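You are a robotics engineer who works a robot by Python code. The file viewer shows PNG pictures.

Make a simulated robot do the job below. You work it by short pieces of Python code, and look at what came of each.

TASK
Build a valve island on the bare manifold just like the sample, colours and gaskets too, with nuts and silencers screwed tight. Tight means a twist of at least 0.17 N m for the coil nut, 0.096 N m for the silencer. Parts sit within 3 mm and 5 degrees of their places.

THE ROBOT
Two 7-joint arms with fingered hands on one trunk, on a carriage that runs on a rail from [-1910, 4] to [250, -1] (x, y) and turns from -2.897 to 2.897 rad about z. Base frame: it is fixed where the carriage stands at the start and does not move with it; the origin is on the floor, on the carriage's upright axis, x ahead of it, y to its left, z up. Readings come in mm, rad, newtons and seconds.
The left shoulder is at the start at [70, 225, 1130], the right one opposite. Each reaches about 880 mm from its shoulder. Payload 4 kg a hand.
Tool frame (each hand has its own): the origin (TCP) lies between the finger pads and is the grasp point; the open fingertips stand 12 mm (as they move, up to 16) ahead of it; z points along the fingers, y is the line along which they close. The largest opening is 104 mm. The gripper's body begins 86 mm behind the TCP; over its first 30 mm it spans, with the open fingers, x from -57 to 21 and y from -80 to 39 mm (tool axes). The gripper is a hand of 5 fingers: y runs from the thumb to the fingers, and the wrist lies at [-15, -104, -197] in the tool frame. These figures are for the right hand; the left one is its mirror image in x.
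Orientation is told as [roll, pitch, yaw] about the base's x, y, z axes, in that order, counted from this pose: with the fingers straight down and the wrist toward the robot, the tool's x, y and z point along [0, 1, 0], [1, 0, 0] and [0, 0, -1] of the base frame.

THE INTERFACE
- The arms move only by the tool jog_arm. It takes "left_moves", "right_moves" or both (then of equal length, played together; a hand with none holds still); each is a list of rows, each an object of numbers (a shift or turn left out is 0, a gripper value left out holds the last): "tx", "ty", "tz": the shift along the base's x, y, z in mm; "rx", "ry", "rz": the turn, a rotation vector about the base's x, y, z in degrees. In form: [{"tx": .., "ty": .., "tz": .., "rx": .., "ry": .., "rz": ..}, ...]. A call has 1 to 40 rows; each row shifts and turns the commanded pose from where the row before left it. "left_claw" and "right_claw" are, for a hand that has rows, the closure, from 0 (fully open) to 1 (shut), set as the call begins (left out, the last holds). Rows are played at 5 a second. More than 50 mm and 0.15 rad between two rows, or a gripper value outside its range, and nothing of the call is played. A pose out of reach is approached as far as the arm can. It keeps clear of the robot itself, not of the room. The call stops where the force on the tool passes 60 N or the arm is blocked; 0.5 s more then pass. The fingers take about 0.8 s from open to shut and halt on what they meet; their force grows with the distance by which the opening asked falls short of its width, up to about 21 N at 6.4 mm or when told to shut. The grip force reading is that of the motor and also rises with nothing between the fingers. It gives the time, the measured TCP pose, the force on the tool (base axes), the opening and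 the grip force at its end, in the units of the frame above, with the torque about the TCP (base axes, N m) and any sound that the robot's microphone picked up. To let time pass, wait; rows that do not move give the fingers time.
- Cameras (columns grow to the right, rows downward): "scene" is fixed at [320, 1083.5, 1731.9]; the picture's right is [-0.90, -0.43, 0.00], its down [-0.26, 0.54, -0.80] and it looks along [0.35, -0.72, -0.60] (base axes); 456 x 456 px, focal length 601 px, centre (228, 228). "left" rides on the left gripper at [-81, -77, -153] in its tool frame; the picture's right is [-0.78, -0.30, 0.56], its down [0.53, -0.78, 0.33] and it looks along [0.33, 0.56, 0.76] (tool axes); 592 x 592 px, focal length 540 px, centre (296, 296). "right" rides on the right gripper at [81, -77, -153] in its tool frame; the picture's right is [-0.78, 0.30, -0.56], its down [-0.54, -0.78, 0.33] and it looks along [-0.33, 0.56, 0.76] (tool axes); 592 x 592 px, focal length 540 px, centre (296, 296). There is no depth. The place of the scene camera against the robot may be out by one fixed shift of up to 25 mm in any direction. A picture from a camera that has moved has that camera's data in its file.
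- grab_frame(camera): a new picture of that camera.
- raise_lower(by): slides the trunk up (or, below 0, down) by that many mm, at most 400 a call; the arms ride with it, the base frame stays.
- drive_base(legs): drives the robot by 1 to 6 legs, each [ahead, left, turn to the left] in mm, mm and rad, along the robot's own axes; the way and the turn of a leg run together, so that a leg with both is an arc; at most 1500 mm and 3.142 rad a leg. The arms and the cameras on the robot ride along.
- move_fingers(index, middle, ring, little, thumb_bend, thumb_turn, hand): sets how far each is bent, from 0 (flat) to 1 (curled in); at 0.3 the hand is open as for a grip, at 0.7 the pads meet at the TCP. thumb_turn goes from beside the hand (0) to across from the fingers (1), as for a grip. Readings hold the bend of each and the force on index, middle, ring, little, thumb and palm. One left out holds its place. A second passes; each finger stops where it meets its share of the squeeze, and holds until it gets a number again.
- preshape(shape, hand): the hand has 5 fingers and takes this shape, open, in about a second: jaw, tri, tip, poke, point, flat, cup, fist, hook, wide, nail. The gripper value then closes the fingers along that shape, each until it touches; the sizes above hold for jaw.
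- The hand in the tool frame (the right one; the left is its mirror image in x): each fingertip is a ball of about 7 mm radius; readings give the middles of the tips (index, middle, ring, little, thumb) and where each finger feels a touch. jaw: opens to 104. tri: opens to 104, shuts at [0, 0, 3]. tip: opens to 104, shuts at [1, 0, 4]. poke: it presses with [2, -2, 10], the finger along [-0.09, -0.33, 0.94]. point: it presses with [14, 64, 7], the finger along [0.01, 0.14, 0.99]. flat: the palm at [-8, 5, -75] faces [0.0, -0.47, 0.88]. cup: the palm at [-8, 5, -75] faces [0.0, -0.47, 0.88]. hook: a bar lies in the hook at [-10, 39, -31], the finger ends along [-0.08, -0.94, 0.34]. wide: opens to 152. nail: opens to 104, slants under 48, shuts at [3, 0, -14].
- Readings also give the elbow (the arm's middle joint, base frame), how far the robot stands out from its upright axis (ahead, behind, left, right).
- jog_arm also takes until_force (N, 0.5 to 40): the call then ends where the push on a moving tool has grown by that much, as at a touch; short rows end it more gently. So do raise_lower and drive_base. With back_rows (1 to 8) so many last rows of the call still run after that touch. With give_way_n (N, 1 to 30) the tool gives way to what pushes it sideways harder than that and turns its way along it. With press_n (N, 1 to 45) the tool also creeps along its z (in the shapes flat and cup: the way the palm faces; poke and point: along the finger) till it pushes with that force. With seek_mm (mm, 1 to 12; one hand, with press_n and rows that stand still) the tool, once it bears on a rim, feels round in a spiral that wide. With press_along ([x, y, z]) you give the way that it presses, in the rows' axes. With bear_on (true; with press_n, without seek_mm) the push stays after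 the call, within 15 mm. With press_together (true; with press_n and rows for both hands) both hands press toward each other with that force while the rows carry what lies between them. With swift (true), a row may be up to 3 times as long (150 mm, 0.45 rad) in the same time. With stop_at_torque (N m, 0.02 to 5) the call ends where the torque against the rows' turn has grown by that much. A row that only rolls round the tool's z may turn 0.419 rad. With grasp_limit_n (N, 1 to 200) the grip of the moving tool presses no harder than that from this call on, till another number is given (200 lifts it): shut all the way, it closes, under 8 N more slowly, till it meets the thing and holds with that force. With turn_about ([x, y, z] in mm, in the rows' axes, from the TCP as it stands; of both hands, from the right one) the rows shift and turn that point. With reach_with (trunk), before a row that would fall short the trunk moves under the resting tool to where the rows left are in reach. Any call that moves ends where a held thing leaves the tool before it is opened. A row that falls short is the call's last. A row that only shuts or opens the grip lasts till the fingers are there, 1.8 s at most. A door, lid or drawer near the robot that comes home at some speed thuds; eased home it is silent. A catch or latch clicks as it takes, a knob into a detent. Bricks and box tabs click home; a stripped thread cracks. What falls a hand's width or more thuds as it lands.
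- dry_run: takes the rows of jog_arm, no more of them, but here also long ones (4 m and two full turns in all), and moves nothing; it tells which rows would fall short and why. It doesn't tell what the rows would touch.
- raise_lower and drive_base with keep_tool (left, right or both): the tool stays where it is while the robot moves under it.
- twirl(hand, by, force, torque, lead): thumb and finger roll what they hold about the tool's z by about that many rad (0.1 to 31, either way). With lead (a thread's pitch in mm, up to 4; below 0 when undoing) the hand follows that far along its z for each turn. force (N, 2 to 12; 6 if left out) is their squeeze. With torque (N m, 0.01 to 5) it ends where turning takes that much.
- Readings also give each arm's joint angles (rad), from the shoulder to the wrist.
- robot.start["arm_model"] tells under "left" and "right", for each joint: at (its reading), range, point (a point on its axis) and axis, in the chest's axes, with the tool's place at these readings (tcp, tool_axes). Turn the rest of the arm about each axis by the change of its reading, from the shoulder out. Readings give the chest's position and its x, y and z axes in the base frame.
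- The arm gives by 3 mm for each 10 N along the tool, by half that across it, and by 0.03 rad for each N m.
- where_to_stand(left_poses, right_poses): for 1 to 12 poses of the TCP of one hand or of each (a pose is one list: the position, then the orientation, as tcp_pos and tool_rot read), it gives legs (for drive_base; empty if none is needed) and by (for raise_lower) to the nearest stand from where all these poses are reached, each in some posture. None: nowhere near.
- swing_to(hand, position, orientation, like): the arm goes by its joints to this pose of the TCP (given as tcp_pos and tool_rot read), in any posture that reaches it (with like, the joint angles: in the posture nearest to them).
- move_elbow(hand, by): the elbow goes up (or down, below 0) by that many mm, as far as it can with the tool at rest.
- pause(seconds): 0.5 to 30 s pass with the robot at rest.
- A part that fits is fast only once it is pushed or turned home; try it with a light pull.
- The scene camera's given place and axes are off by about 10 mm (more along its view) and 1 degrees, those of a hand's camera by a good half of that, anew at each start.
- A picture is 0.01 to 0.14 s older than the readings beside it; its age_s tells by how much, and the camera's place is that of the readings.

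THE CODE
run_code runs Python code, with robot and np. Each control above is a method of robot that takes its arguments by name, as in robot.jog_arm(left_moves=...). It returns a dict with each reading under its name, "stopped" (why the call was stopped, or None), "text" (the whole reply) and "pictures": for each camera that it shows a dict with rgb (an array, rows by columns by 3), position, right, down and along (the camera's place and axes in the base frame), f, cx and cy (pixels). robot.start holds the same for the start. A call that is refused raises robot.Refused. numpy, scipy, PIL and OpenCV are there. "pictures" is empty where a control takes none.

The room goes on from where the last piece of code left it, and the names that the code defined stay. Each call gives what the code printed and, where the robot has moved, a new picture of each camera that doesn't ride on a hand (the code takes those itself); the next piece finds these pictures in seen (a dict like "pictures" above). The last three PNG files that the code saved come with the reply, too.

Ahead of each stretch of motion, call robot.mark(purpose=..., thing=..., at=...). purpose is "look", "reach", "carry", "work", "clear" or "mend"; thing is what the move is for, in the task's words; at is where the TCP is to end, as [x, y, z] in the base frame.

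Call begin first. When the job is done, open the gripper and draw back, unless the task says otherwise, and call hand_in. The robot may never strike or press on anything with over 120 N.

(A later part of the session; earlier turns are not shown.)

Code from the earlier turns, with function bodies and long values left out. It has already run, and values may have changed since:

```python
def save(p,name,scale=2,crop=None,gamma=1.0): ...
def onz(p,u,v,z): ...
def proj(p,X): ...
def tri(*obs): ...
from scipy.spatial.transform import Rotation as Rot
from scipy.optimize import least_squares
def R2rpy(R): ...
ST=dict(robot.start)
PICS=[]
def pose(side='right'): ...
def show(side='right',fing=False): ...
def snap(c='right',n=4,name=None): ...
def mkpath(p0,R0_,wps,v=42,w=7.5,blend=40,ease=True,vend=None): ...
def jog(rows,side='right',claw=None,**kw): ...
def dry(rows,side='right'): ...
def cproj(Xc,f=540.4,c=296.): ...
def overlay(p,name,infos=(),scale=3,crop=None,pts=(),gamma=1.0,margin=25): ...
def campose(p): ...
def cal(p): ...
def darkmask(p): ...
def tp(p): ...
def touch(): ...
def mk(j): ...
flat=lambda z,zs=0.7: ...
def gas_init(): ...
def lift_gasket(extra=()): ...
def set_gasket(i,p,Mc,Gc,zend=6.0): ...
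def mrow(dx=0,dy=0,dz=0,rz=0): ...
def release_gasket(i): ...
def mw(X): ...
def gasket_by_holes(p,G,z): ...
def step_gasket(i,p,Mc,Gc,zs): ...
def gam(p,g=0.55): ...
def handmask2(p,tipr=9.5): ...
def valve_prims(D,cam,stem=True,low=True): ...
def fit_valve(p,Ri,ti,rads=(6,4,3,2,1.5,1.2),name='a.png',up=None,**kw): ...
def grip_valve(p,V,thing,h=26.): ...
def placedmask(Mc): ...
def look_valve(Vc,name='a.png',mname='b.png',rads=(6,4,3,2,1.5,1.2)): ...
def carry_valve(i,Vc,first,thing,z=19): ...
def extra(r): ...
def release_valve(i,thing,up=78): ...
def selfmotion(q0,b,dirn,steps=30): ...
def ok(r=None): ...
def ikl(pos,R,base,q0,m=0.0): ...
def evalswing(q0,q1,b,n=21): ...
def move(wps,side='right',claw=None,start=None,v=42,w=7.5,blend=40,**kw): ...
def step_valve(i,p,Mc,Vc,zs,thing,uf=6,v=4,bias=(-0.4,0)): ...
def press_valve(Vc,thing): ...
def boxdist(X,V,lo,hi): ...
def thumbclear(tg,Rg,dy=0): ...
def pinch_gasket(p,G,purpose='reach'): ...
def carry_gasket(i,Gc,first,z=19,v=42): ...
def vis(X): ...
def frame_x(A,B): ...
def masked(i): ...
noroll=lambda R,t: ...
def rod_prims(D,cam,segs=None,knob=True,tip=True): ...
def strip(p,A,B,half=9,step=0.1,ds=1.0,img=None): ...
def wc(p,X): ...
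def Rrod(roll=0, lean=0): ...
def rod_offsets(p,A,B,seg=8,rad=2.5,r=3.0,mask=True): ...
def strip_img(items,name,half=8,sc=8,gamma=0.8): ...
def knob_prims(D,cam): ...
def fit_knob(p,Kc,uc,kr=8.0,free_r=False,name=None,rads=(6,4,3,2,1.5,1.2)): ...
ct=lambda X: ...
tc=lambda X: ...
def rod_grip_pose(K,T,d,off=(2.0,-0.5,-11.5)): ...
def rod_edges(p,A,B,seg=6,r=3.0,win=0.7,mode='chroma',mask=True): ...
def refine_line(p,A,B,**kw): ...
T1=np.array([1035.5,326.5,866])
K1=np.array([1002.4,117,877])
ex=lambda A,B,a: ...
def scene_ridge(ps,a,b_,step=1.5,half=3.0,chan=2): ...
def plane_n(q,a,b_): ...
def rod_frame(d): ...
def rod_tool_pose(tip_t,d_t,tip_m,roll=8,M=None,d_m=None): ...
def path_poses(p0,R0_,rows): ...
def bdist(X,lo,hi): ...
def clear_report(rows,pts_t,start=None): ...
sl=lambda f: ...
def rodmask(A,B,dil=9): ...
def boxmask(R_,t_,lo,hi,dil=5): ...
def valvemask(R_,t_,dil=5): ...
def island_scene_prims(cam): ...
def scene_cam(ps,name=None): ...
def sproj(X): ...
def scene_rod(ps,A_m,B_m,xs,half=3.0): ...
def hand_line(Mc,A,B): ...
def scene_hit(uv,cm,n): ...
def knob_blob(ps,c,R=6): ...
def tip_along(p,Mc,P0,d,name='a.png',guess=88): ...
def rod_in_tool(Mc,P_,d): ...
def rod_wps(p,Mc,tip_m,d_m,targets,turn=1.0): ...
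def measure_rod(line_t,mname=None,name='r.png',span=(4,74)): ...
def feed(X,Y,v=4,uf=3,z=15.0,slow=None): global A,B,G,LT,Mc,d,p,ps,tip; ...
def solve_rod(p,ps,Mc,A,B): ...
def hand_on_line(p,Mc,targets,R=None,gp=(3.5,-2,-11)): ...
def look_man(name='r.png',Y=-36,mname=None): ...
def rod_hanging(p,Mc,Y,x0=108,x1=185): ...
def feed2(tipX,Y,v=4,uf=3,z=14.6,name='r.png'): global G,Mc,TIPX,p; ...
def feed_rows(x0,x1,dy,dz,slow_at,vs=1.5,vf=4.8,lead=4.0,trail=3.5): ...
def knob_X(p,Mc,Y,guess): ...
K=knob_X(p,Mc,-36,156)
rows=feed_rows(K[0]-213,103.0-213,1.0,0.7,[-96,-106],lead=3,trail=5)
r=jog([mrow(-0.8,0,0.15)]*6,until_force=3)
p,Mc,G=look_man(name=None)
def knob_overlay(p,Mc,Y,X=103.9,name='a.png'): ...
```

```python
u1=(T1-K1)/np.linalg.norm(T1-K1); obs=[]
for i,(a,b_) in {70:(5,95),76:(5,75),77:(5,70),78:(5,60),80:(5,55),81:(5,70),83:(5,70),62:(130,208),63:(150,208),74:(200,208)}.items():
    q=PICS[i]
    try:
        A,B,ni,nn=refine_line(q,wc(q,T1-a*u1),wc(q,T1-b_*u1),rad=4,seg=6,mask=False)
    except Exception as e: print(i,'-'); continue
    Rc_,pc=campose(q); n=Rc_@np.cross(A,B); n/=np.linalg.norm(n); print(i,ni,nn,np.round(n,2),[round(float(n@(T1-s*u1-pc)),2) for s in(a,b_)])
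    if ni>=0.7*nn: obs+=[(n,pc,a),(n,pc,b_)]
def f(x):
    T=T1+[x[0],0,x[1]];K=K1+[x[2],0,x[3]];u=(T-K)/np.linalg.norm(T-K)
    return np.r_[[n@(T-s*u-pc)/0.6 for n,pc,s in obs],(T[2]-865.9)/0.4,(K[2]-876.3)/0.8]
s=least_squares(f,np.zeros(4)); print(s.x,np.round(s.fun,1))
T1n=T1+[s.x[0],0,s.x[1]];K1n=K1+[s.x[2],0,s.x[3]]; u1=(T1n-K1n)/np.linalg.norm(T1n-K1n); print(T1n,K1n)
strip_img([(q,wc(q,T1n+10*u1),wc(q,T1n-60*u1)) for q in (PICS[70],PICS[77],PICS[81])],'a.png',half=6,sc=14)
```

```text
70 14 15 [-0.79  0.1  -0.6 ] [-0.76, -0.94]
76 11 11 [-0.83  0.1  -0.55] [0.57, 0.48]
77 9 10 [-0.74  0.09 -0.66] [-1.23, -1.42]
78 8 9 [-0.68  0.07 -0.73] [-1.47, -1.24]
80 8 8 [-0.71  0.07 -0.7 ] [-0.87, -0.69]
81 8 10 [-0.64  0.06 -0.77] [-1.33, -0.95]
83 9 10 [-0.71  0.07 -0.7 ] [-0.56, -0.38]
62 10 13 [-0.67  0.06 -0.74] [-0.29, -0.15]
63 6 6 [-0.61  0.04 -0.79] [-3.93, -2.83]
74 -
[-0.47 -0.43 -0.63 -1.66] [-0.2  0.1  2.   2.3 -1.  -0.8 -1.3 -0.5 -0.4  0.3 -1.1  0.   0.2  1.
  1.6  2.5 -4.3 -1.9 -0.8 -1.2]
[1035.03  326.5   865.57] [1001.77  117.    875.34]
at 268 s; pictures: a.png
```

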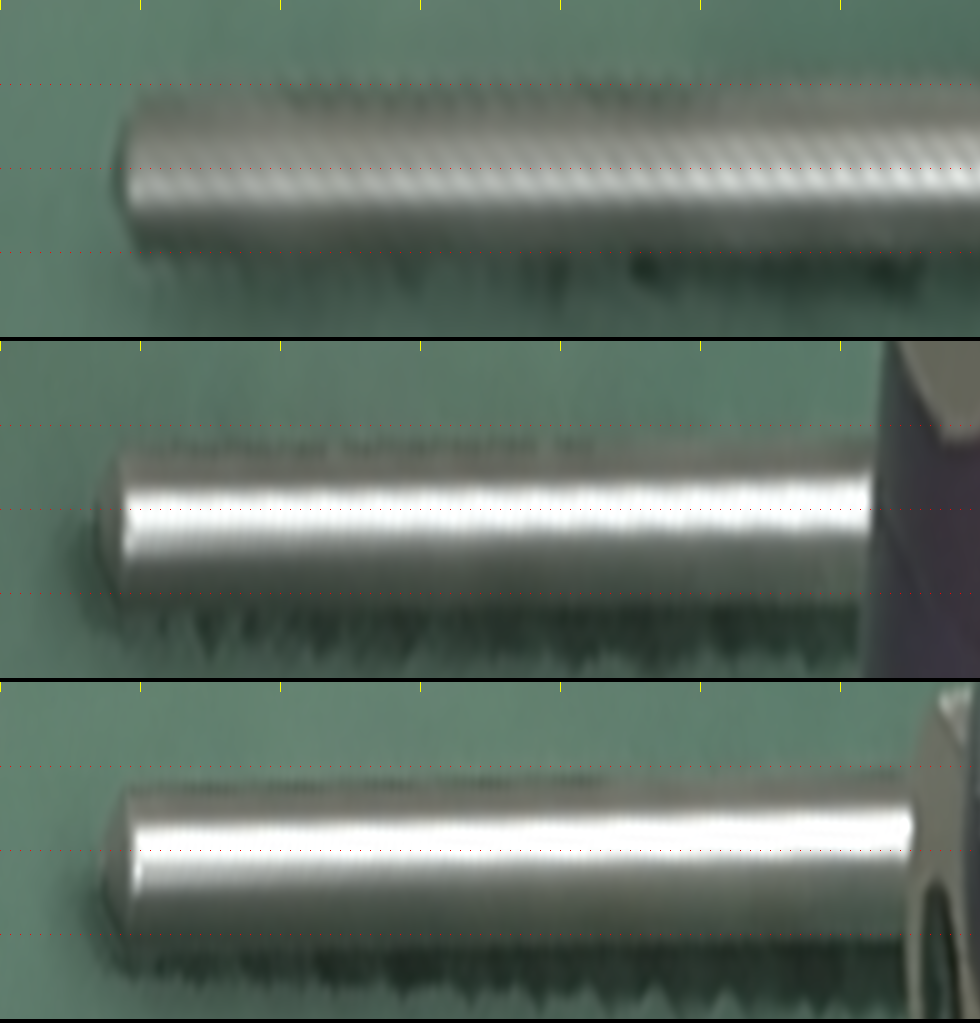

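```python
T1=T1n+2.5*u1; K1=K1n.copy()
c=cal(PICS[83]); print([np.round(onz(c,*uv,869.2),1) for uv in[(0,68),(200,198),(345,298)]]); c=cal(PICS[62]); print([np.round(onz(c,*uv,869.2),1) for uv in[(0,7),(125,58),(395,158)]])
g,Rg=rod_grip_pose(K1,T1,88,off=(3.0,-1.5,-11.5)); print(g,np.degrees(R2rpy(Rg)))
p0,R0c=pose(); sl=lambda f:Rot.from_rotvec(Rot.from_matrix(Rg@R0c.T).as_rotvec()*f).as_matrix()@R0c
wps=[(p0+[6,-3,50],None),(p0+[4,0,100],None),((965,-100,1000),sl(0.35)),((975,130,975),sl(0.85)),(g+[0,0,65],Rg),(g+[0,0,32],None)]
rows=mkpath(p0,R0c,wps,blend=35); print(len(rows),dry(rows)['text'].split('\n')[0])
clear_report(rows,[(3,20,-7),(3,-20,-7),(5,40,-25),(5,-45,-25),(-45,20,-25),(-45,45,-40)])
```

```text
[array([1004.3,  428.1,  869.2]), array([1006.7,  349.9,  869.2]), array([1006.4,  270.9,  869.2])]
[array([1000.3,  246.6,  869.2]), array([999.1, 191.4, 869.2]), array([1003.7,    9. ,  869.2])]
[1022.56  238.43  858.16] [-2.64  0.   -9.02]
18 every row is in reach
[ 977. -308.  911.] [-0.26  1.03  1.04  1.21  1.24 -1.68 -1.15] 0.0 [ 644. -341. 1017.] held: sample 124 man 12 zmin 915 | hand: sample 122 man 34 | arm: man 167
[ 980. -310.  952.] [-0.26  1.1   1.07  1.2   1.26 -1.75 -1.11] 0.0 [ 656. -344. 1037.] held: sample 124 man 35 zmin 956 | hand: sample 123 man 72 | arm: man 182
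[ 979. -304.  990.] [-0.25  1.15  1.1   1.23  1.27 -1.8  -1.05] 0.0 [ 664. -345. 1052.] held: sample 120 man 47 zmin 994 | hand: sample 118 man 109 | arm: man 192
[ 976. -266.  995.] [-0.23  1.11  1.05  1.37  1.26 -1.77 -0.85] 0.0 [ 661. -341. 1040.] held: sample 91 man 43 zmin 1000 | hand: sample 89 man 126 | arm: man 182
[ 973. -225.  997.] [-0.2   1.08  0.98  1.5   1.23 -1.72 -0.66] 0.0 [ 660. -336. 1031.] held: sample 64 man 43 zmin 1001 | hand: sample 61 man 134 | arm: man 172
[ 971. -183.  998.] [-0.17  1.08  0.88  1.62  1.19 -1.67 -0.45] 0.0 [ 662. -332. 1027.] held: sample 50 man 70 zmin 1002 | hand: sample 43 man 138 | arm: man 161
[ 968. -141.  999.] [-0.13  1.09  0.77  1.71  1.14 -1.62 -0.24] 0.0 [ 669. -327. 1029.] held: sample 51 man 99 zmin 1004 | hand: sample 44 man 146 | arm: man 152
[ 965. -100.  999.] [-0.07  1.13  0.62  1.78  1.09 -1.58 -0.02] 0.0 [ 679. -322. 1038.] held: sample 54 man 127 zmin 1005 | hand: sample 47 man 158 | arm: man 147
[967. -58. 995.] [ 0.05  1.16  0.41  1.82  1.01 -1.54  0.22] 0.0 [ 695. -311. 1048.] held: sample 53 man 156 zmin 1001 | hand: sample 48 man 174 | arm: man 142
[969. -16. 991.] [ 0.28  1.12  0.15  1.83  0.87 -1.59  0.41] 0.0 [ 714. -281. 1041.] held: sample 54 man 189 zmin 997 | hand: sample 49 man 197 | arm: man 121
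[970.  25. 986.] [ 0.48  1.02 -0.04  1.81  0.71 -1.68  0.55] 0.0 [ 730. -238. 1025.] held: sample 55 man 226 zmin 992 | hand: sample 51 man 223 | arm: man 95
[972.  67. 982.] [ 0.63  0.9  -0.18  1.76  0.55 -1.76  0.67] 0.0 [ 741. -192. 1014.] held: sample 56 man 259 zmin 988 | hand: sample 54 man 249 | arm: man 79
[974. 109. 977.] [ 0.75  0.79 -0.3   1.69  0.41 -1.82  0.78] 0.0 [ 748. -145. 1008.] held: sample 59 man 291 zmin 984 | hand: sample 58 man 281 | arm: man 91
[982. 146. 967.] [ 0.83  0.68 -0.38  1.57  0.3  -1.82  0.86] 0.0 [ 749. -104. 1007.] held: sample 55 man 322 zmin 974 | hand: sample 55 man 311 | arm: man 108
[998. 182. 950.] [ 0.9   0.59 -0.44  1.41  0.22 -1.77  0.92] 0.0 [ 748.  -67. 1011.] held: sample 42 man 355 zmin 957 | hand: sample 43 man 341 | arm: man 133
[1013.  217.  933.] [ 0.98  0.49 -0.49  1.21  0.14 -1.7   0.98] 0.0 [ 745.  -28. 1019.] held: sample 30 man 389 zmin 940 | hand: sample 31 man 375 | arm: man 167
[1023.  238.  907.] [ 1.01  0.43 -0.52  1.05  0.1  -1.61  1.03] 0.0 [ 739.   -4. 1022.] held: sample 33 man 409 zmin 914 | hand: sample 28 man 393 | arm: man 190
[1023.  238.  890.] [ 0.99  0.42 -0.52  1.04  0.09 -1.58  1.04] 0.0 [ 736.   -5. 1016.] held: sample 33 man 409 zmin 897 | hand: sample 28 man 390 | arm: man 187
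at 268 s; pictures: scene
```

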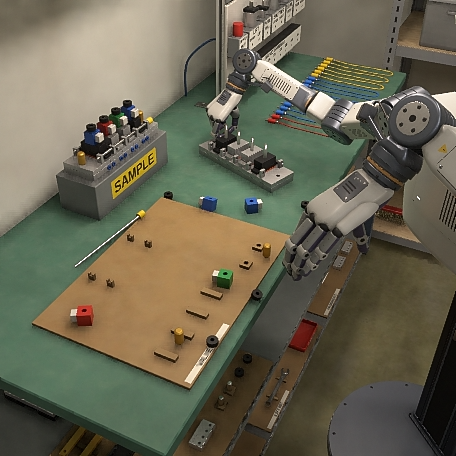

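```python
robot.mark(purpose='clear',thing='tie rod',at=[float(v) for v in p0+[4,0,100]])
r=jog([{}],claw=0.74); show()
robot.mark(purpose='reach',thing='tie rod',at=[float(v) for v in g])
r=move(wps,blend=35)
p=snap('right',4); p['mask']=darkmask(p); save(p,'r.png',2)
A,B,ni,nn=refine_line(p,wc(p,T1-4*u1),wc(p,T1-80*u1),rad=4); Rc_,pc=campose(p); print(ni,nn,Rc_@A+pc-(T1-4*u1),Rc_@B+pc-(T1-80*u1))
ps=snap('scene',12); save(ps,'b.png',10,crop=(190,115,300,205))
```

```text
t=269.4 stop=None pos=[974.8, -307.5, 894.2] rpy=[-4.01, 7.16, 65.78] F=[0.9, -0.4, 1.0] T=[0.02, 0.0, 0.02] w=28.0 gf=0.0
t=273.6 stop=None pos=[1021.6, 236.0, 889.5] rpy=[-2.58, -0.17, -9.11] F=[-0.8, 0.6, 0.1] T=[0.01, -0.03, -0.02] w=28.0 gf=0.0
   q [1.004, 0.461, -0.607, 1.054, 0.161, -1.58, 1.091] elbow [741.7, -14.6, 1022.0] miss [-0.96 -2.43 -0.66]
9 9 [ 0.86 -0.12  0.36] [ 1.   -0.14  0.42]
at 274 s; pictures: scene, r.png, b.png
```

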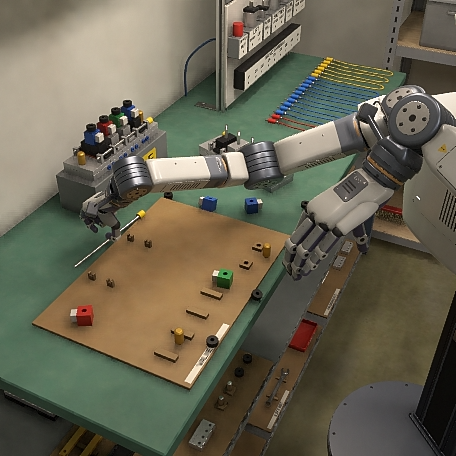

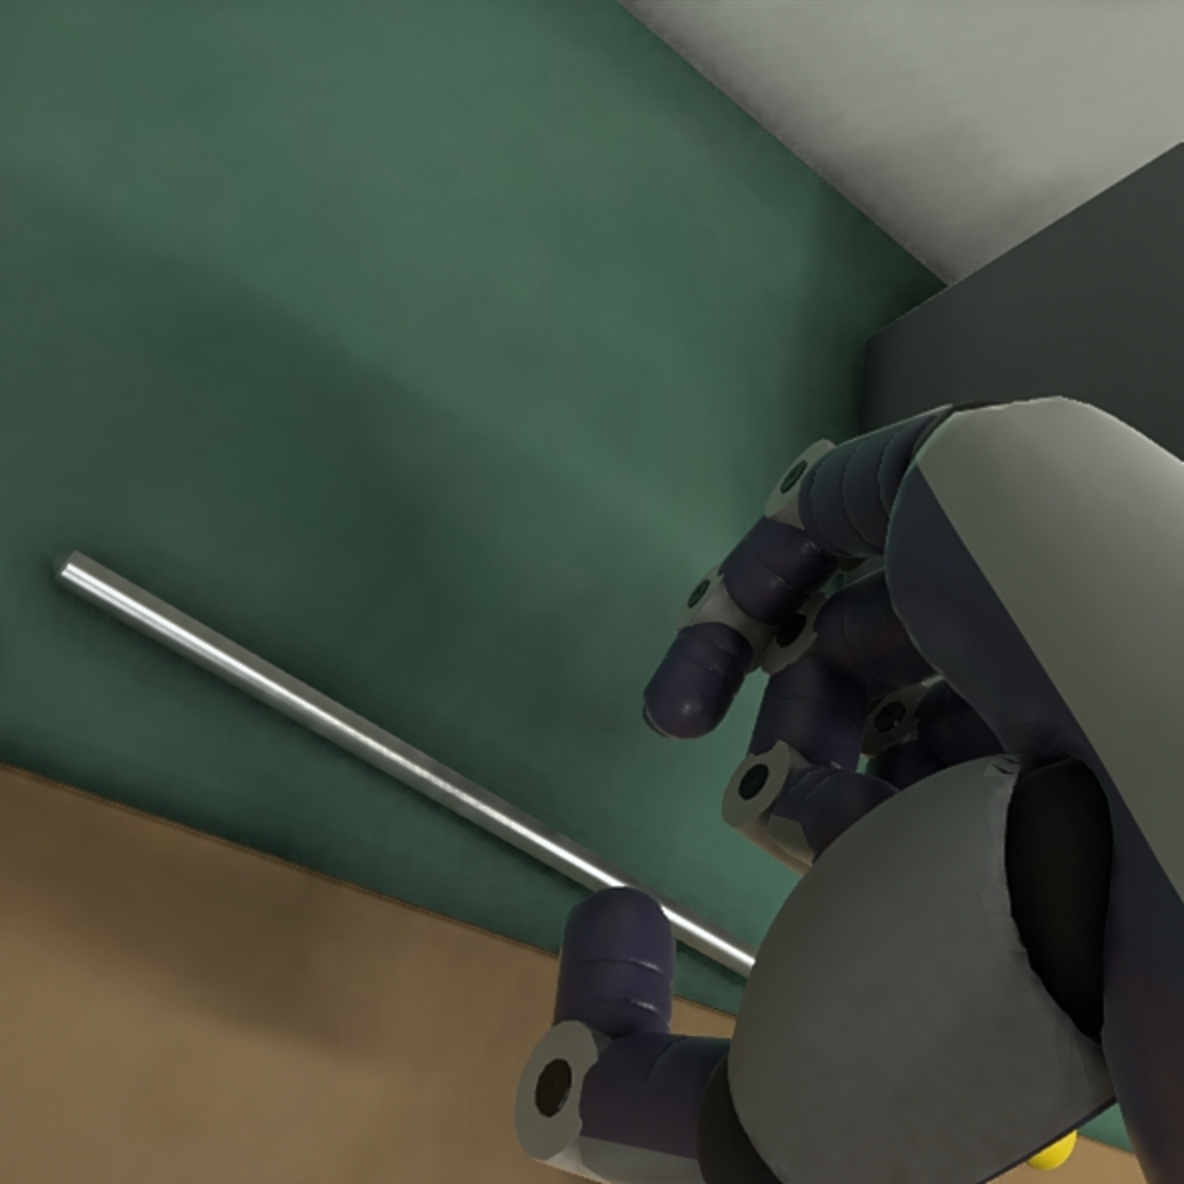

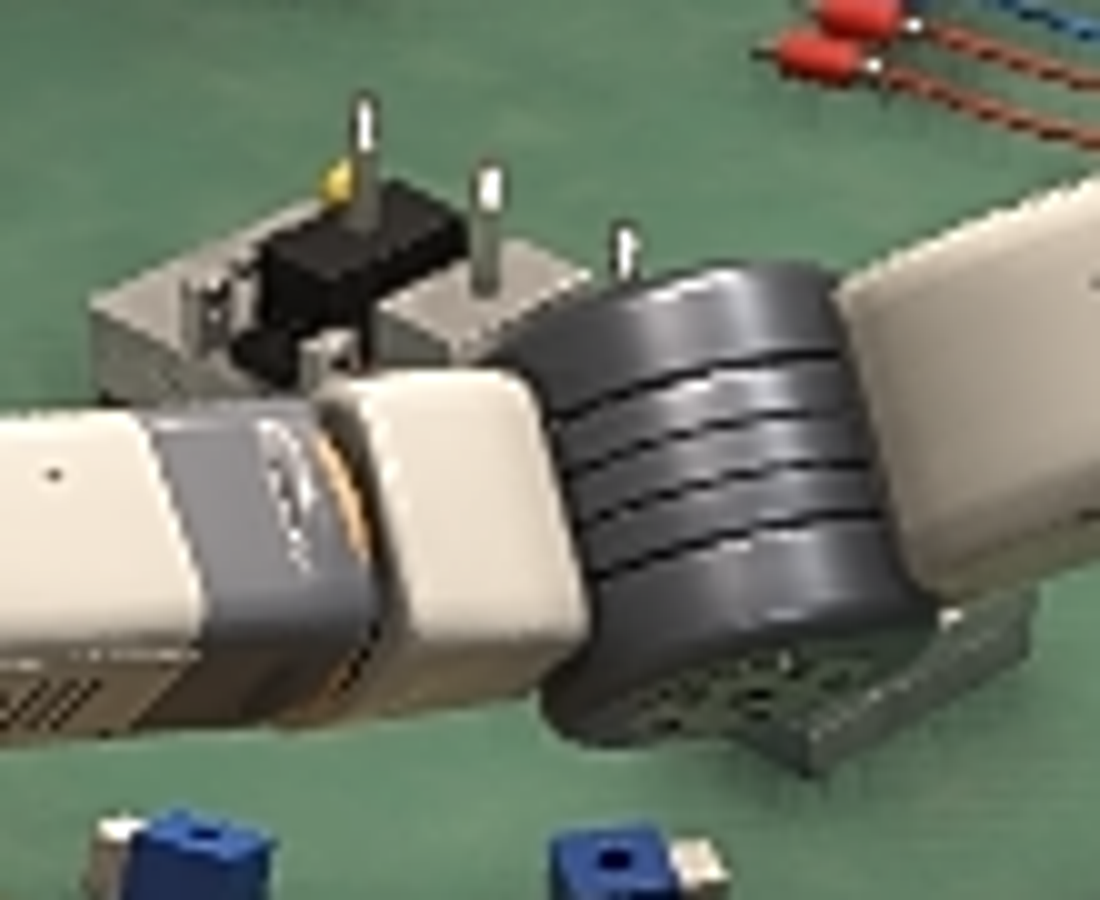

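```python
c=cal(p); E=[onz(c,*uv,869.2) for uv in[(0,382),(150,434),(278,477.5),(370,508),(560,574)]]; print(np.round(E,1))
T1=T1+[1.0,0,0];K1=K1+[1.3,0,0]; u1=(T1-K1)/np.linalg.norm(T1-K1); print(T1-88*u1,T1-80*u1)
print('tip tri',tri((cal(p),27.5,282),(cal(PICS[70]),233.4,181.5),(cal(PICS[81]),298,146)))
for X in (T1,): print(proj(c,X),proj(cal(PICS[70]),X),proj(cal(PICS[81]),X))
def thumb_caps(dy): return [((2.5,-9-dy,-16),(1,-33-dy,-29),7.6,9)]
save(p,'a.png',6,crop=(0,230,130,330),gamma=0.7)
```

```text
[[1004.3  323.1  869.2]
 [1004.1  278.1  869.2]
 [1004.1  228.9  869.2]
 [1004.4  184.8  869.2]
 [1003.9   56.2  869.2]]
[1022.76  242.13  869.51] [1024.    250.02  869.14]
tip tri (array([1035.79,  328.22,  863.8 ]), [0.6, 0.7, 0.9])
[ 25.25 278.69] [234.92 180.2 ] [300.04 139.6 ]
at 274 s; pictures: a.png
```

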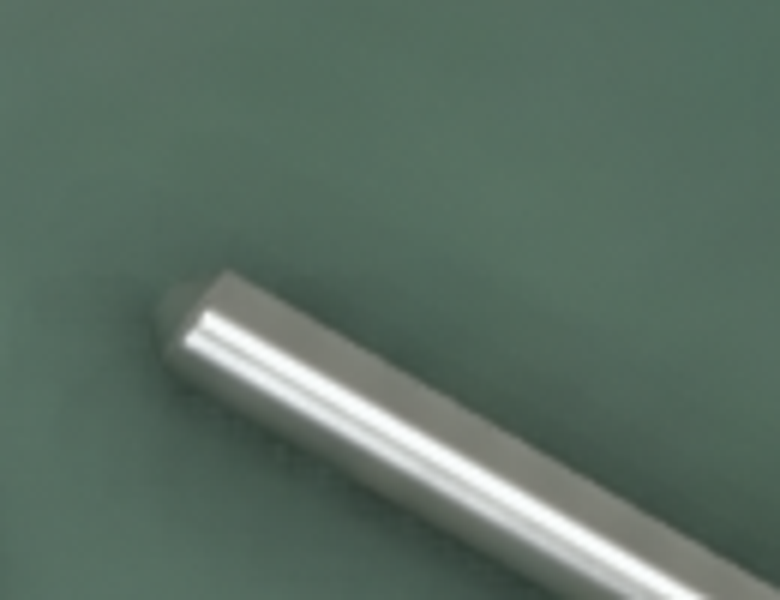

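```python
T1=T1-1.0*u1-[0,0,0.3]; K1=K1-[0,0,0.3]
def rod_grip_pose(K,T,d,off=(3.0,-1.0,-11.5),roll=0):
    u=(T-K)/np.linalg.norm(T-K); y=np.cross(u,[0,0,1.]); y/=np.linalg.norm(y); R=np.stack([u,y,np.cross(u,y)],1)@Rot.from_euler('x',roll,degrees=True).as_matrix()
    return T-d*u-R@np.array(off),R
g,Rg=rod_grip_pose(K1,T1,86,roll=6); print(g,np.degrees(R2rpy(Rg)),'thumb side height',(Rg@[0,-10,0])[2])
assert (Rg@[0,-10,0])[2]>0
r=move([(g-9*Rg[:,2],Rg)],start=tp(p),claw=0.885,v=8,w=2,blend=5); show(fing=True)
p=snap('right',4); p['mask']=darkmask(p); save(p,'r.png',2)
A,B,ni,nn=refine_line(p,wc(p,T1-4*u1),wc(p,T1-76*u1),rad=4); Rc_,pc=campose(p); print(ni,nn,Rc_@A+pc-(T1-4*u1),Rc_@B+pc-(T1-76*u1),ct(A),ct(B))
```

```text
[1022.16  239.66  857.77] [-2.65  5.99 -9.22] thumb side height 1.0441768418708866
t=274.8 stop=None pos=[1022.3, 241.4, 866.1] rpy=[-2.75, 6.13, -9.22] F=[-0.1, -0.1, -0.4] T=[0.02, -0.02, -0.01] w=13.0 gf=0.0
   q [1.042, 0.417, -0.578, 0.895, 0.218, -1.536, 1.035] elbow [739.2, 1.1, 1030.7] miss [-0.85  1.48 -0.61]
t=274.8 stop=None pos=[1022.3, 241.4, 866.1] rpy=[-2.75, 6.13, -9.22] F=[-0.1, -0.1, -0.4] T=[0.02, -0.02, -0.01] w=13.0 gf=0.0
  tips=[[3.4, 12.7, -13.8], [-9.5, -4.2, -48.2], [-24.6, -6.8, -56.3], [-36.2, -8.0, -61.9], [2.5, -14.0, -14.7]] ff=[0.1, 0.0, 0.1, 0.0, 0.0, 0.0] bend=[0.74, 0.93, 0.95, 0.96, 0.5, 1.0] q=[1.042, 0.417, -0.578, 0.895, 0.218, -1.536, 1.035] elbow=[739.2, 1.1, 1030.7]
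9 9 [ 0.03 -0.    0.01] [-0.08  0.01 -0.03] [83.73 -0.2  -2.97] [11.73 -0.31 -2.68]
at 275 s; pictures: scene, r.png
```

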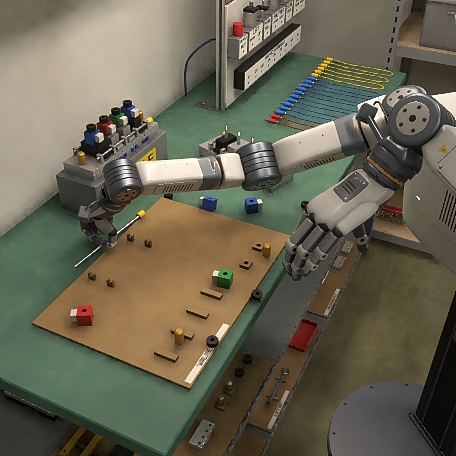

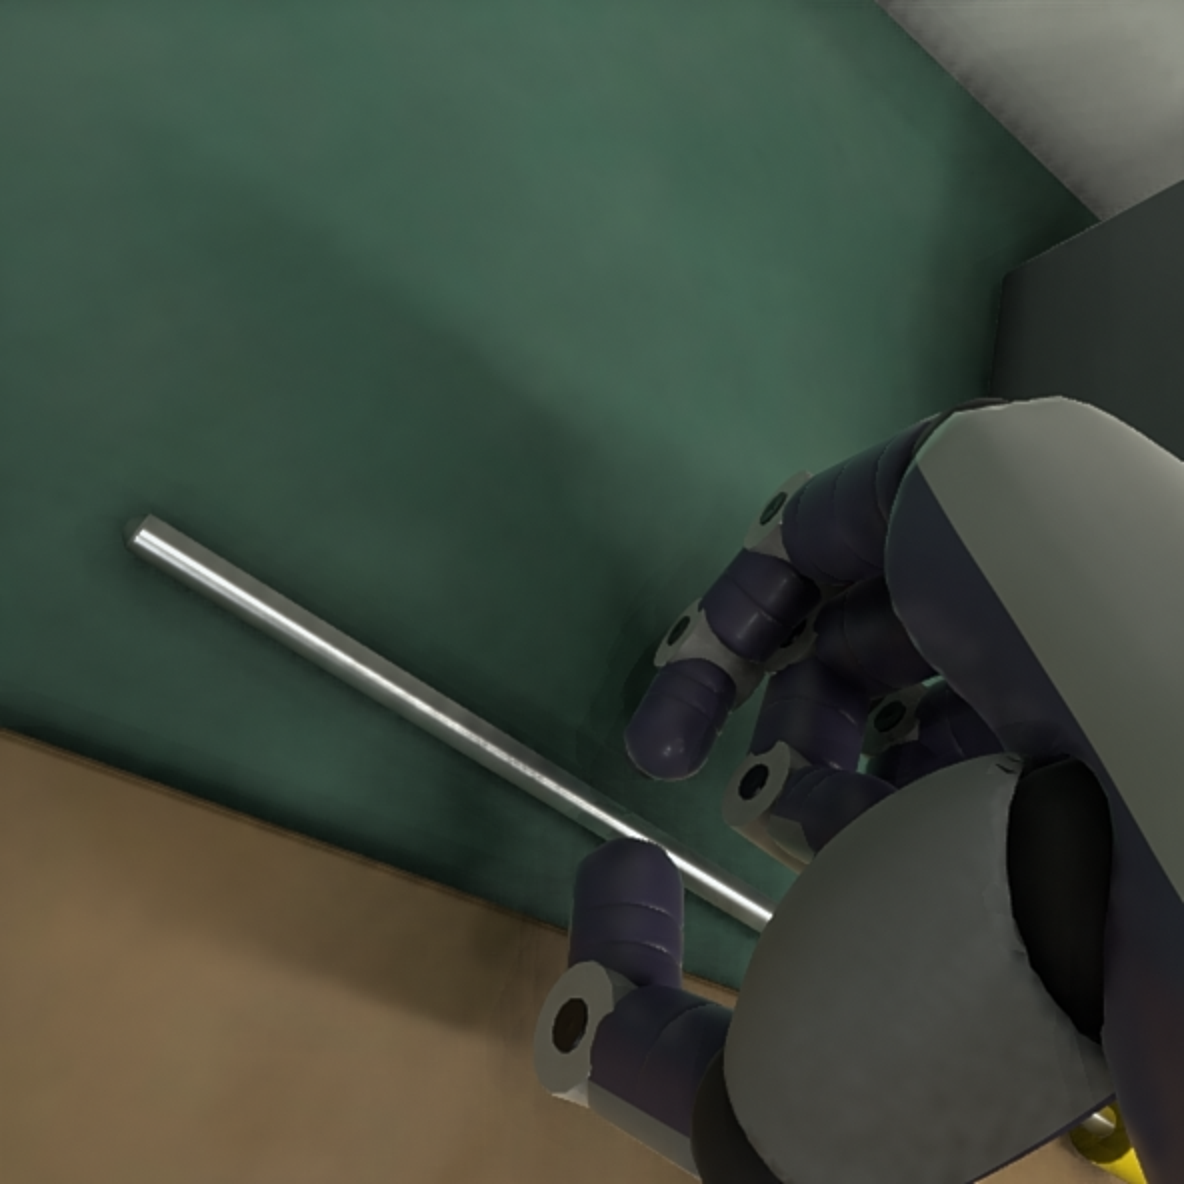

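```python
g,Rg=rod_grip_pose(K1,T1,86,off=(3.0,-1.3,-11.8),roll=6)
r=move([(g,Rg)],start=tp(p),v=2.5,w=2,blend=2,until_force=3); touch()
p=snap('right',4); p['mask']=darkmask(p); save(p,'r.png',2)
A,B,ni,nn=refine_line(p,wc(p,T1-4*u1),wc(p,T1-76*u1),rad=4); Rc_,pc=campose(p); print(ni,nn,Rc_@A+pc-(T1-4*u1),Rc_@B+pc-(T1-76*u1),ct(A),ct(B))
```

```text
t=276.0 stop=None pos=[1021.6, 239.7, 858.7] rpy=[-2.46, 6.36, -9.17] F=[-0.2, 0.1, -0.1] T=[0.02, 0.0, 0.0] w=12.9 gf=0.0
   q [1.03, 0.415, -0.572, 0.887, 0.22, -1.517, 1.04] elbow [740.4, -1.6, 1027.7] miss [-0.82  0.09  1.26]
  touch None
9 9 [-0.17  0.02 -0.06] [-0.18  0.02 -0.07] [ 84.11  -1.32 -10.89] [ 12.11  -1.35 -11.11]
at 276 s; pictures: scene, r.png
```

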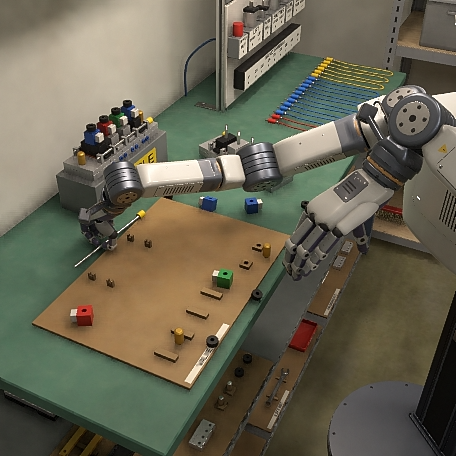

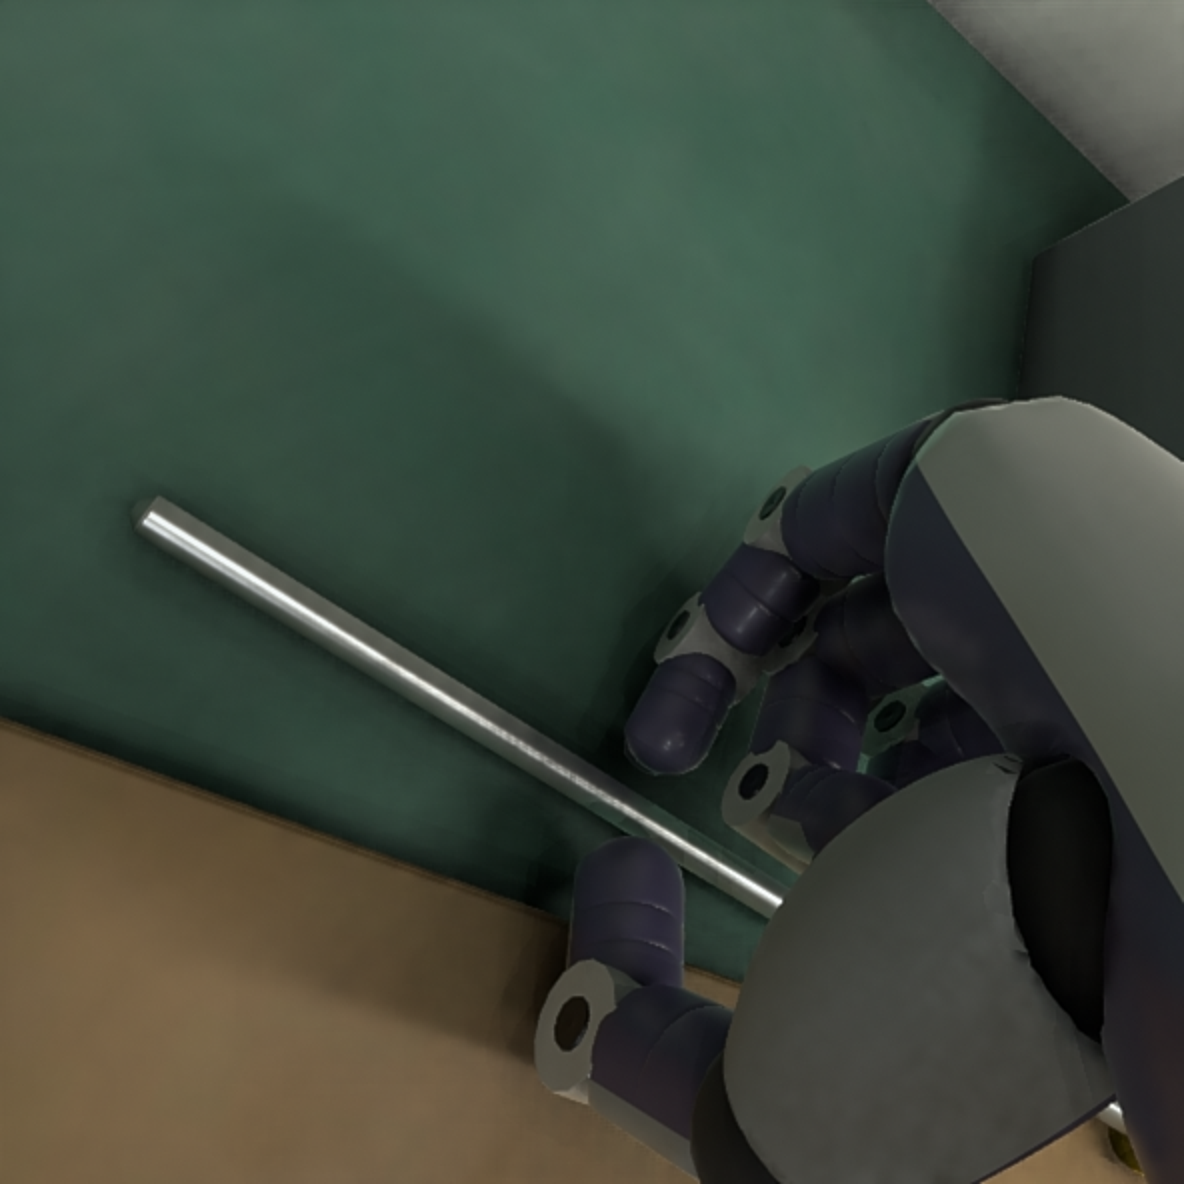

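```python
r=jog([{'tz':-0.8},{},{}],claw=1.0,grasp_limit_n=15); show(fing=True); touch(); extra(r)
tt_=ST.get('right_touch'); assert tt_ and tt_[0] and tt_[4] and ST['right_gripper_force']>10
robot.mark(purpose='carry',thing='tie rod',at=[float(v) for v in mw((195,36,4))])
r=jog([{'tz':2},{'tz':5},{'tz':8},{'tz':9},{'tz':7},{'tz':3}]); show(fing=True); touch(); extra(r)
p=snap('right',8); p['mask']=darkmask(p); save(p,'r.png',2)
A,B,ni,nn=refine_line(p,tc((85,-6,-13)),tc((20,-3,-11.5)),rad=9); A,B,ni,nn=refine_line(p,A,B,rad=1.5); print(ct(A),ct(B),ni,nn)
e,n=rod_edges(p,A,B,mode='rgb',seg=5); print(np.round(e[:,3]-e[:,1],2).tolist())
ps=snap('scene',12); save(ps,'b.png',9,crop=(55,175,175,285))
```

```text
t=277.8 stop=None pos=[1022.2, 242.1, 856.9] rpy=[-2.52, 6.36, -9.11] F=[0.3, -0.8, 1.0] T=[0.06, 0.0, 0.01] w=0.5 gf=15.0
  tips=[[3.8, 6.5, -13.6], [-9.8, -3.7, -56.8], [-24.6, -5.9, -63.0], [-35.6, -8.1, -68.3], [2.9, -8.4, -15.6]] ff=[11.1, 0.0, 0.0, 0.0, 13.7, 0.0] bend=[0.76, 0.99, 1.0, 1.0, 1.0, 1.0] q=[1.03, 0.414, -0.574, 0.885, 0.218, -1.515, 1.04] elbow=[738.3, 3.4, 1024.1]
  touch [[2.1, 1.1, -9.4], None, None, None, [2.0, -4.2, -11.1]]
  >> []
t=279.4 stop=None pos=[1022.6, 241.7, 892.8] rpy=[-2.29, 6.42, -9.05] F=[-0.8, -0.7, 0.1] T=[0.0, -0.02, -0.01] w=1.2 gf=14.6
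  tips=[[5.1, 6.5, -13.7], [-8.9, -1.4, -59.1], [-24.7, -4.4, -66.3], [-37.4, -6.3, -70.8], [2.9, -8.4, -15.6]] ff=[12.8, 0.1, 0.0, 0.0, 15.7, 0.0] bend=[0.76, 1.0, 1.0, 1.0, 1.0, 1.0] q=[1.066, 0.426, -0.56, 0.929, 0.225, -1.585, 1.018] elbow=[744.7, 0.8, 1037.9]
  touch [[2.6, 1.2, -9.4], None, None, None, [3.2, -4.1, -11.1]]
  >> []
[ 84.9   -8.89 -11.61] [ 19.98  -3.5  -11.26] 8 8
[6.21, 6.24, 6.25, 6.19, 6.2, 6.13, 6.16, 6.17, 6.17, 6.21, 6.19, 6.27, 5.95]
at 279 s; pictures: scene, r.png, b.png
```

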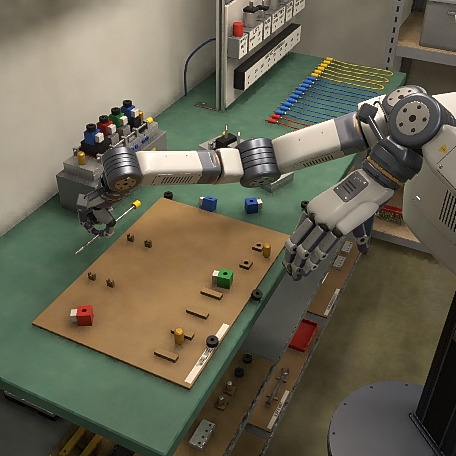

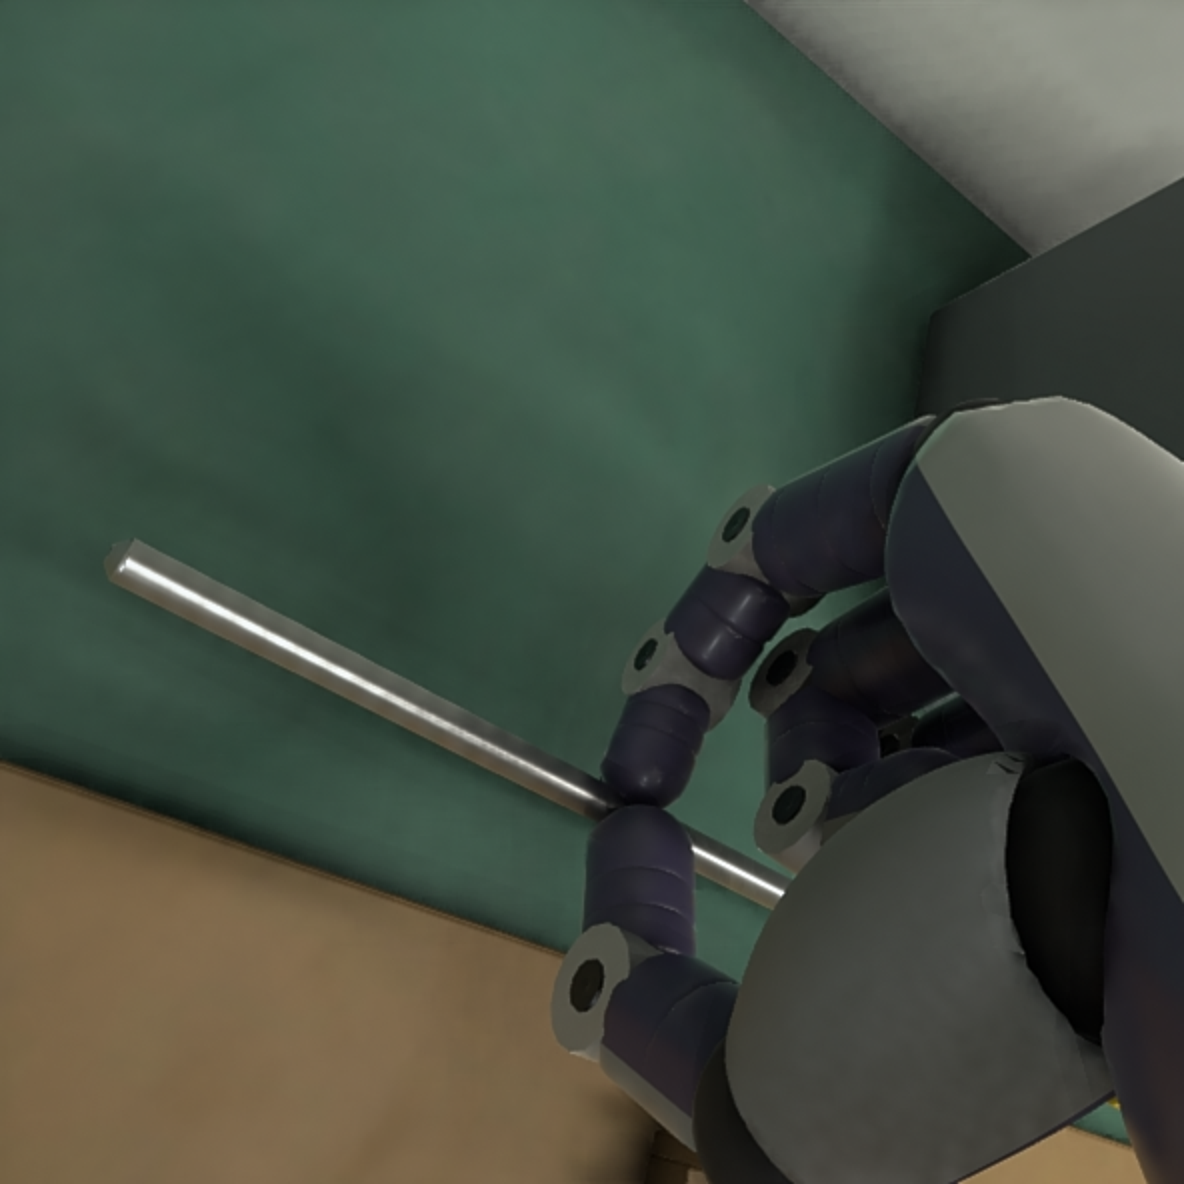

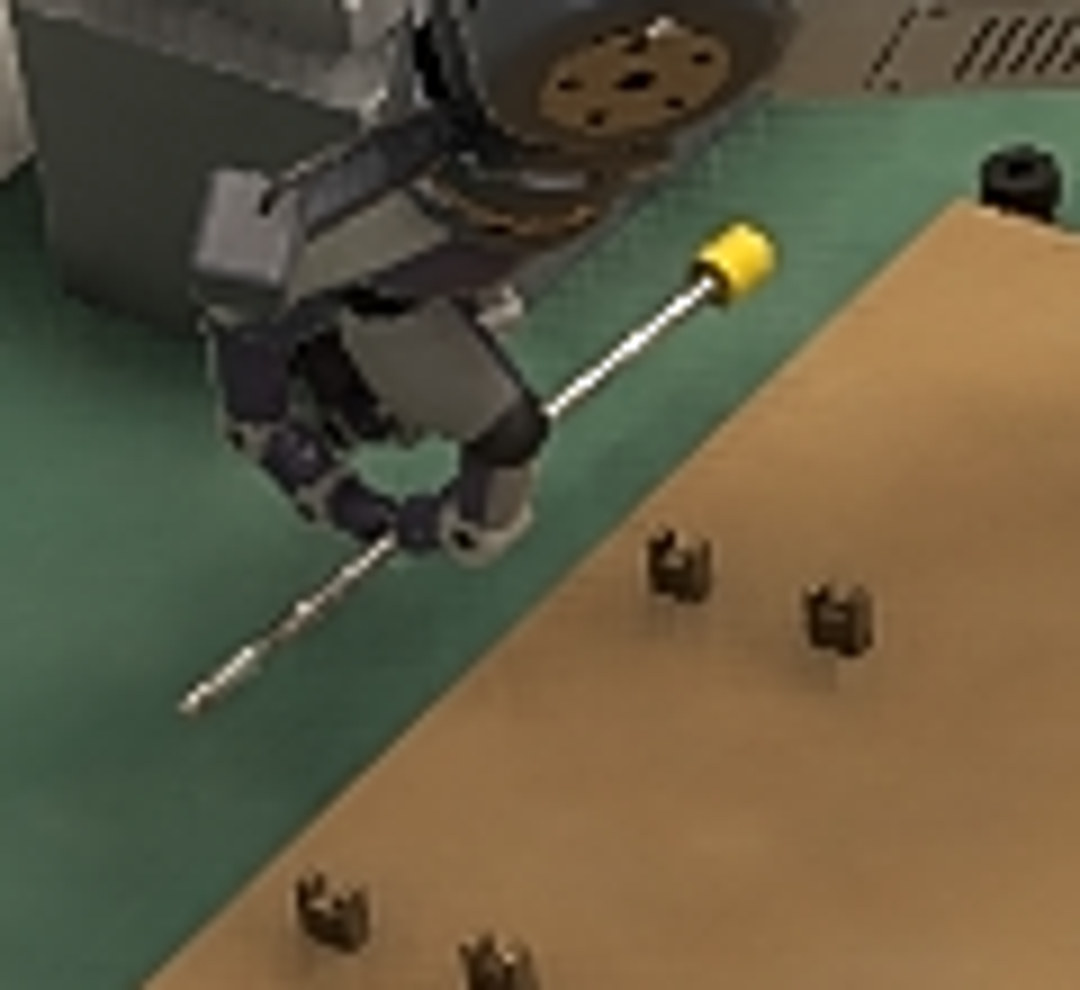

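```python
RODd=np.array([0.993,-0.10,-0.055]); RODd/=np.linalg.norm(RODd); RODg=np.array([3.5,-2,-11]); RLEN=85.5; RODt=RODg+RLEN*RODd
pt,Rt=rod_tool_pose(RODt,RODd,(114,36,16),roll=6); print(pt,np.degrees(R2rpy(Rt)))
p0,R0c=pose(); sl=lambda f:Rot.from_rotvec(Rot.from_matrix(Rt@R0c.T).as_rotvec()*f).as_matrix()@R0c
wps=[(p0+[-10,-3,35],None),((950,120,985),sl(0.2)),((935,-20,998),sl(0.42)),((985,-235,995),sl(0.8)),(pt+[0,-8,88],Rt),(pt,None)]
rows=mkpath(p0,R0c,wps,v=30,w=5,blend=40); print(len(rows),dry(rows)['text'].split('\n')[0])
clear_report(rows,[RODt-s*RODd for s in np.linspace(0,232,24)])
```

```text
[1081.92 -269.48  896.19] [-3.74  5.65 64.25]
27 every row is in reach
[1021.  241.  897.] [ 1.07  0.43 -0.56  0.94  0.23 -1.6   1.02] 0.0 [ 745.    1. 1038.] held: sample 66 man 314 zmin 904 | hand: sample 25 man 397 | arm: man 200
[1014.  238.  920.] [ 1.07  0.45 -0.55  1.02  0.24 -1.67  1.01] 0.0 [ 749.   -4. 1041.] held: sample 73 man 309 zmin 927 | hand: sample 29 man 396 | arm: man 197
[1003.  221.  936.] [ 1.03  0.51 -0.53  1.16  0.27 -1.73  0.98] 0.0 [ 753.  -26. 1034.] held: sample 81 man 291 zmin 944 | hand: sample 35 man 380 | arm: man 175
[990. 196. 948.] [ 0.97  0.58 -0.49  1.32  0.32 -1.79  0.95] 0.0 [ 755.  -55. 1026.] held: sample 89 man 267 zmin 956 | hand: sample 45 man 356 | arm: man 149
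[978. 173. 960.] [ 0.92  0.65 -0.46  1.45  0.38 -1.83  0.92] 0.0 [ 756.  -82. 1022.] held: sample 94 man 246 zmin 967 | hand: sample 55 man 334 | arm: man 128
[965. 148. 971.] [ 0.87  0.72 -0.41  1.57  0.44 -1.87  0.88] 0.0 [ 756. -109. 1020.] held: sample 99 man 224 zmin 979 | hand: sample 65 man 313 | arm: man 113
[953. 124. 982.] [ 0.82  0.78 -0.36  1.67  0.5  -1.89  0.85] 0.0 [ 755. -135. 1020.] held: sample 104 man 205 zmin 990 | hand: sample 74 man 295 | arm: man 99
[947.  96. 987.] [ 0.74  0.86 -0.29  1.75  0.58 -1.88  0.8 ] 0.0 [ 751. -166. 1021.] held: sample 101 man 184 zmin 995 | hand: sample 77 man 273 | arm: man 84
[944.  67. 990.] [ 0.65  0.93 -0.2   1.81  0.66 -1.84  0.75] 0.0 [ 745. -197. 1024.] held: sample 97 man 164 zmin 998 | hand: sample 78 man 252 | arm: man 82
[941.  37. 993.] [ 0.54  1.01 -0.09  1.86  0.74 -1.8   0.68] 0.0 [ 736. -229. 1028.] held: sample 92 man 145 zmin 1001 | hand: sample 79 man 233 | arm: man 92
[938.   9. 995.] [ 0.4   1.06  0.05  1.9   0.81 -1.77  0.61] 0.0 [ 724. -256. 1031.] held: sample 87 man 128 zmin 1004 | hand: sample 80 man 213 | arm: man 106
[937. -21. 998.] [ 0.26  1.07  0.23  1.92  0.86 -1.75  0.49] 0.0 [ 709. -276. 1027.] held: sample 81 man 113 zmin 1006 | hand: sample 80 man 194 | arm: man 117
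[942. -50. 998.] [ 0.15  1.06  0.39  1.9   0.9  -1.73  0.35] 0.0 [ 697. -288. 1019.] held: sample 68 man 101 zmin 1006 | hand: sample 73 man 177 | arm: man 120
[949. -79. 997.] [ 0.07  1.04  0.53  1.86  0.93 -1.72  0.19] 0.0 [ 686. -295. 1012.] held: sample 61 man 95 zmin 1006 | hand: sample 64 man 162 | arm: man 123
[ 955. -107.  997.] [ 0.02  1.02  0.64  1.82  0.97 -1.72  0.04] 0.0 [ 679. -301. 1008.] held: sample 64 man 94 zmin 1006 | hand: sample 57 man 151 | arm: man 126
[ 962. -137.  996.] [-0.02  1.01  0.73  1.75  1.   -1.72 -0.12] 0.0 [ 673. -306. 1006.] held: sample 70 man 90 zmin 1006 | hand: sample 49 man 144 | arm: man 131
[ 969. -165.  996.] [-0.04  1.01  0.81  1.68  1.04 -1.73 -0.27] 0.0 [ 669. -310. 1007.] held: sample 80 man 85 zmin 1005 | hand: sample 42 man 140 | arm: man 137
[ 976. -194.  996.] [-0.06  1.02  0.88  1.6   1.07 -1.74 -0.42] 0.0 [ 668. -314. 1010.] held: sample 92 man 73 zmin 1005 | hand: sample 46 man 136 | arm: man 143
[ 983. -223.  995.] [-0.07  1.04  0.93  1.5   1.1  -1.75 -0.56] 0.0 [ 669. -319. 1017.] held: sample 106 man 59 zmin 1005 | hand: sample 61 man 135 | arm: man 150
[1001. -242.  993.] [-0.05  1.1   0.9   1.36  1.15 -1.72 -0.71] 0.0 [ 678. -321. 1033.] held: sample 109 man 53 zmin 1003 | hand: sample 69 man 134 | arm: man 159
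[1028. -254.  990.] [ 0.03  1.18  0.79  1.17  1.21 -1.67 -0.85] 0.0 [ 694. -319. 1059.] held: sample 105 man 51 zmin 1001 | hand: sample 57 man 134 | arm: man 170
[1055. -266.  987.] [ 0.22  1.27  0.54  0.93  1.29 -1.62 -1.02] 0.0 [ 713. -311. 1091.] held: sample 104 man 46 zmin 998 | hand: sample 48 man 142 | arm: man 179
[1078. -275.  980.] [ 0.67  1.27  0.22  0.66  1.18 -1.63 -1.23] 0.0 [ 738. -282. 1111.] held: sample 106 man 48 zmin 991 | hand: sample 50 man 151 | arm: man 173
[1082. -275.  955.] [ 0.68  1.25  0.2   0.6   1.17 -1.59 -1.28] 0.0 [ 741. -276. 1105.] held: sample 104 man 42 zmin 966 | hand: sample 50 man 134 | arm: man 165
[1082. -272.  926.] [ 0.6   1.22  0.25  0.6   1.19 -1.54 -1.3 ] 0.0 [ 738. -275. 1092.] held: sample 102 man 16 zmin 937 | hand: sample 47 man 114 | arm: man 151
[1082. -270.  900.] [ 0.56  1.19  0.26  0.58  1.19 -1.5  -1.33] 0.0 [ 736. -272. 1082.] held: sample 100 man 10 zmin 911 | hand: sample 45 man 97 | arm: man 140
[1082. -269.  896.] [ 0.55  1.19  0.27  0.58  1.19 -1.49 -1.33] 0.0 [ 736. -272. 1080.] held: sample 99 man 10 zmin 907 | hand: sample 44 man 93 | arm: man 138
at 279 s; pictures: scene
```

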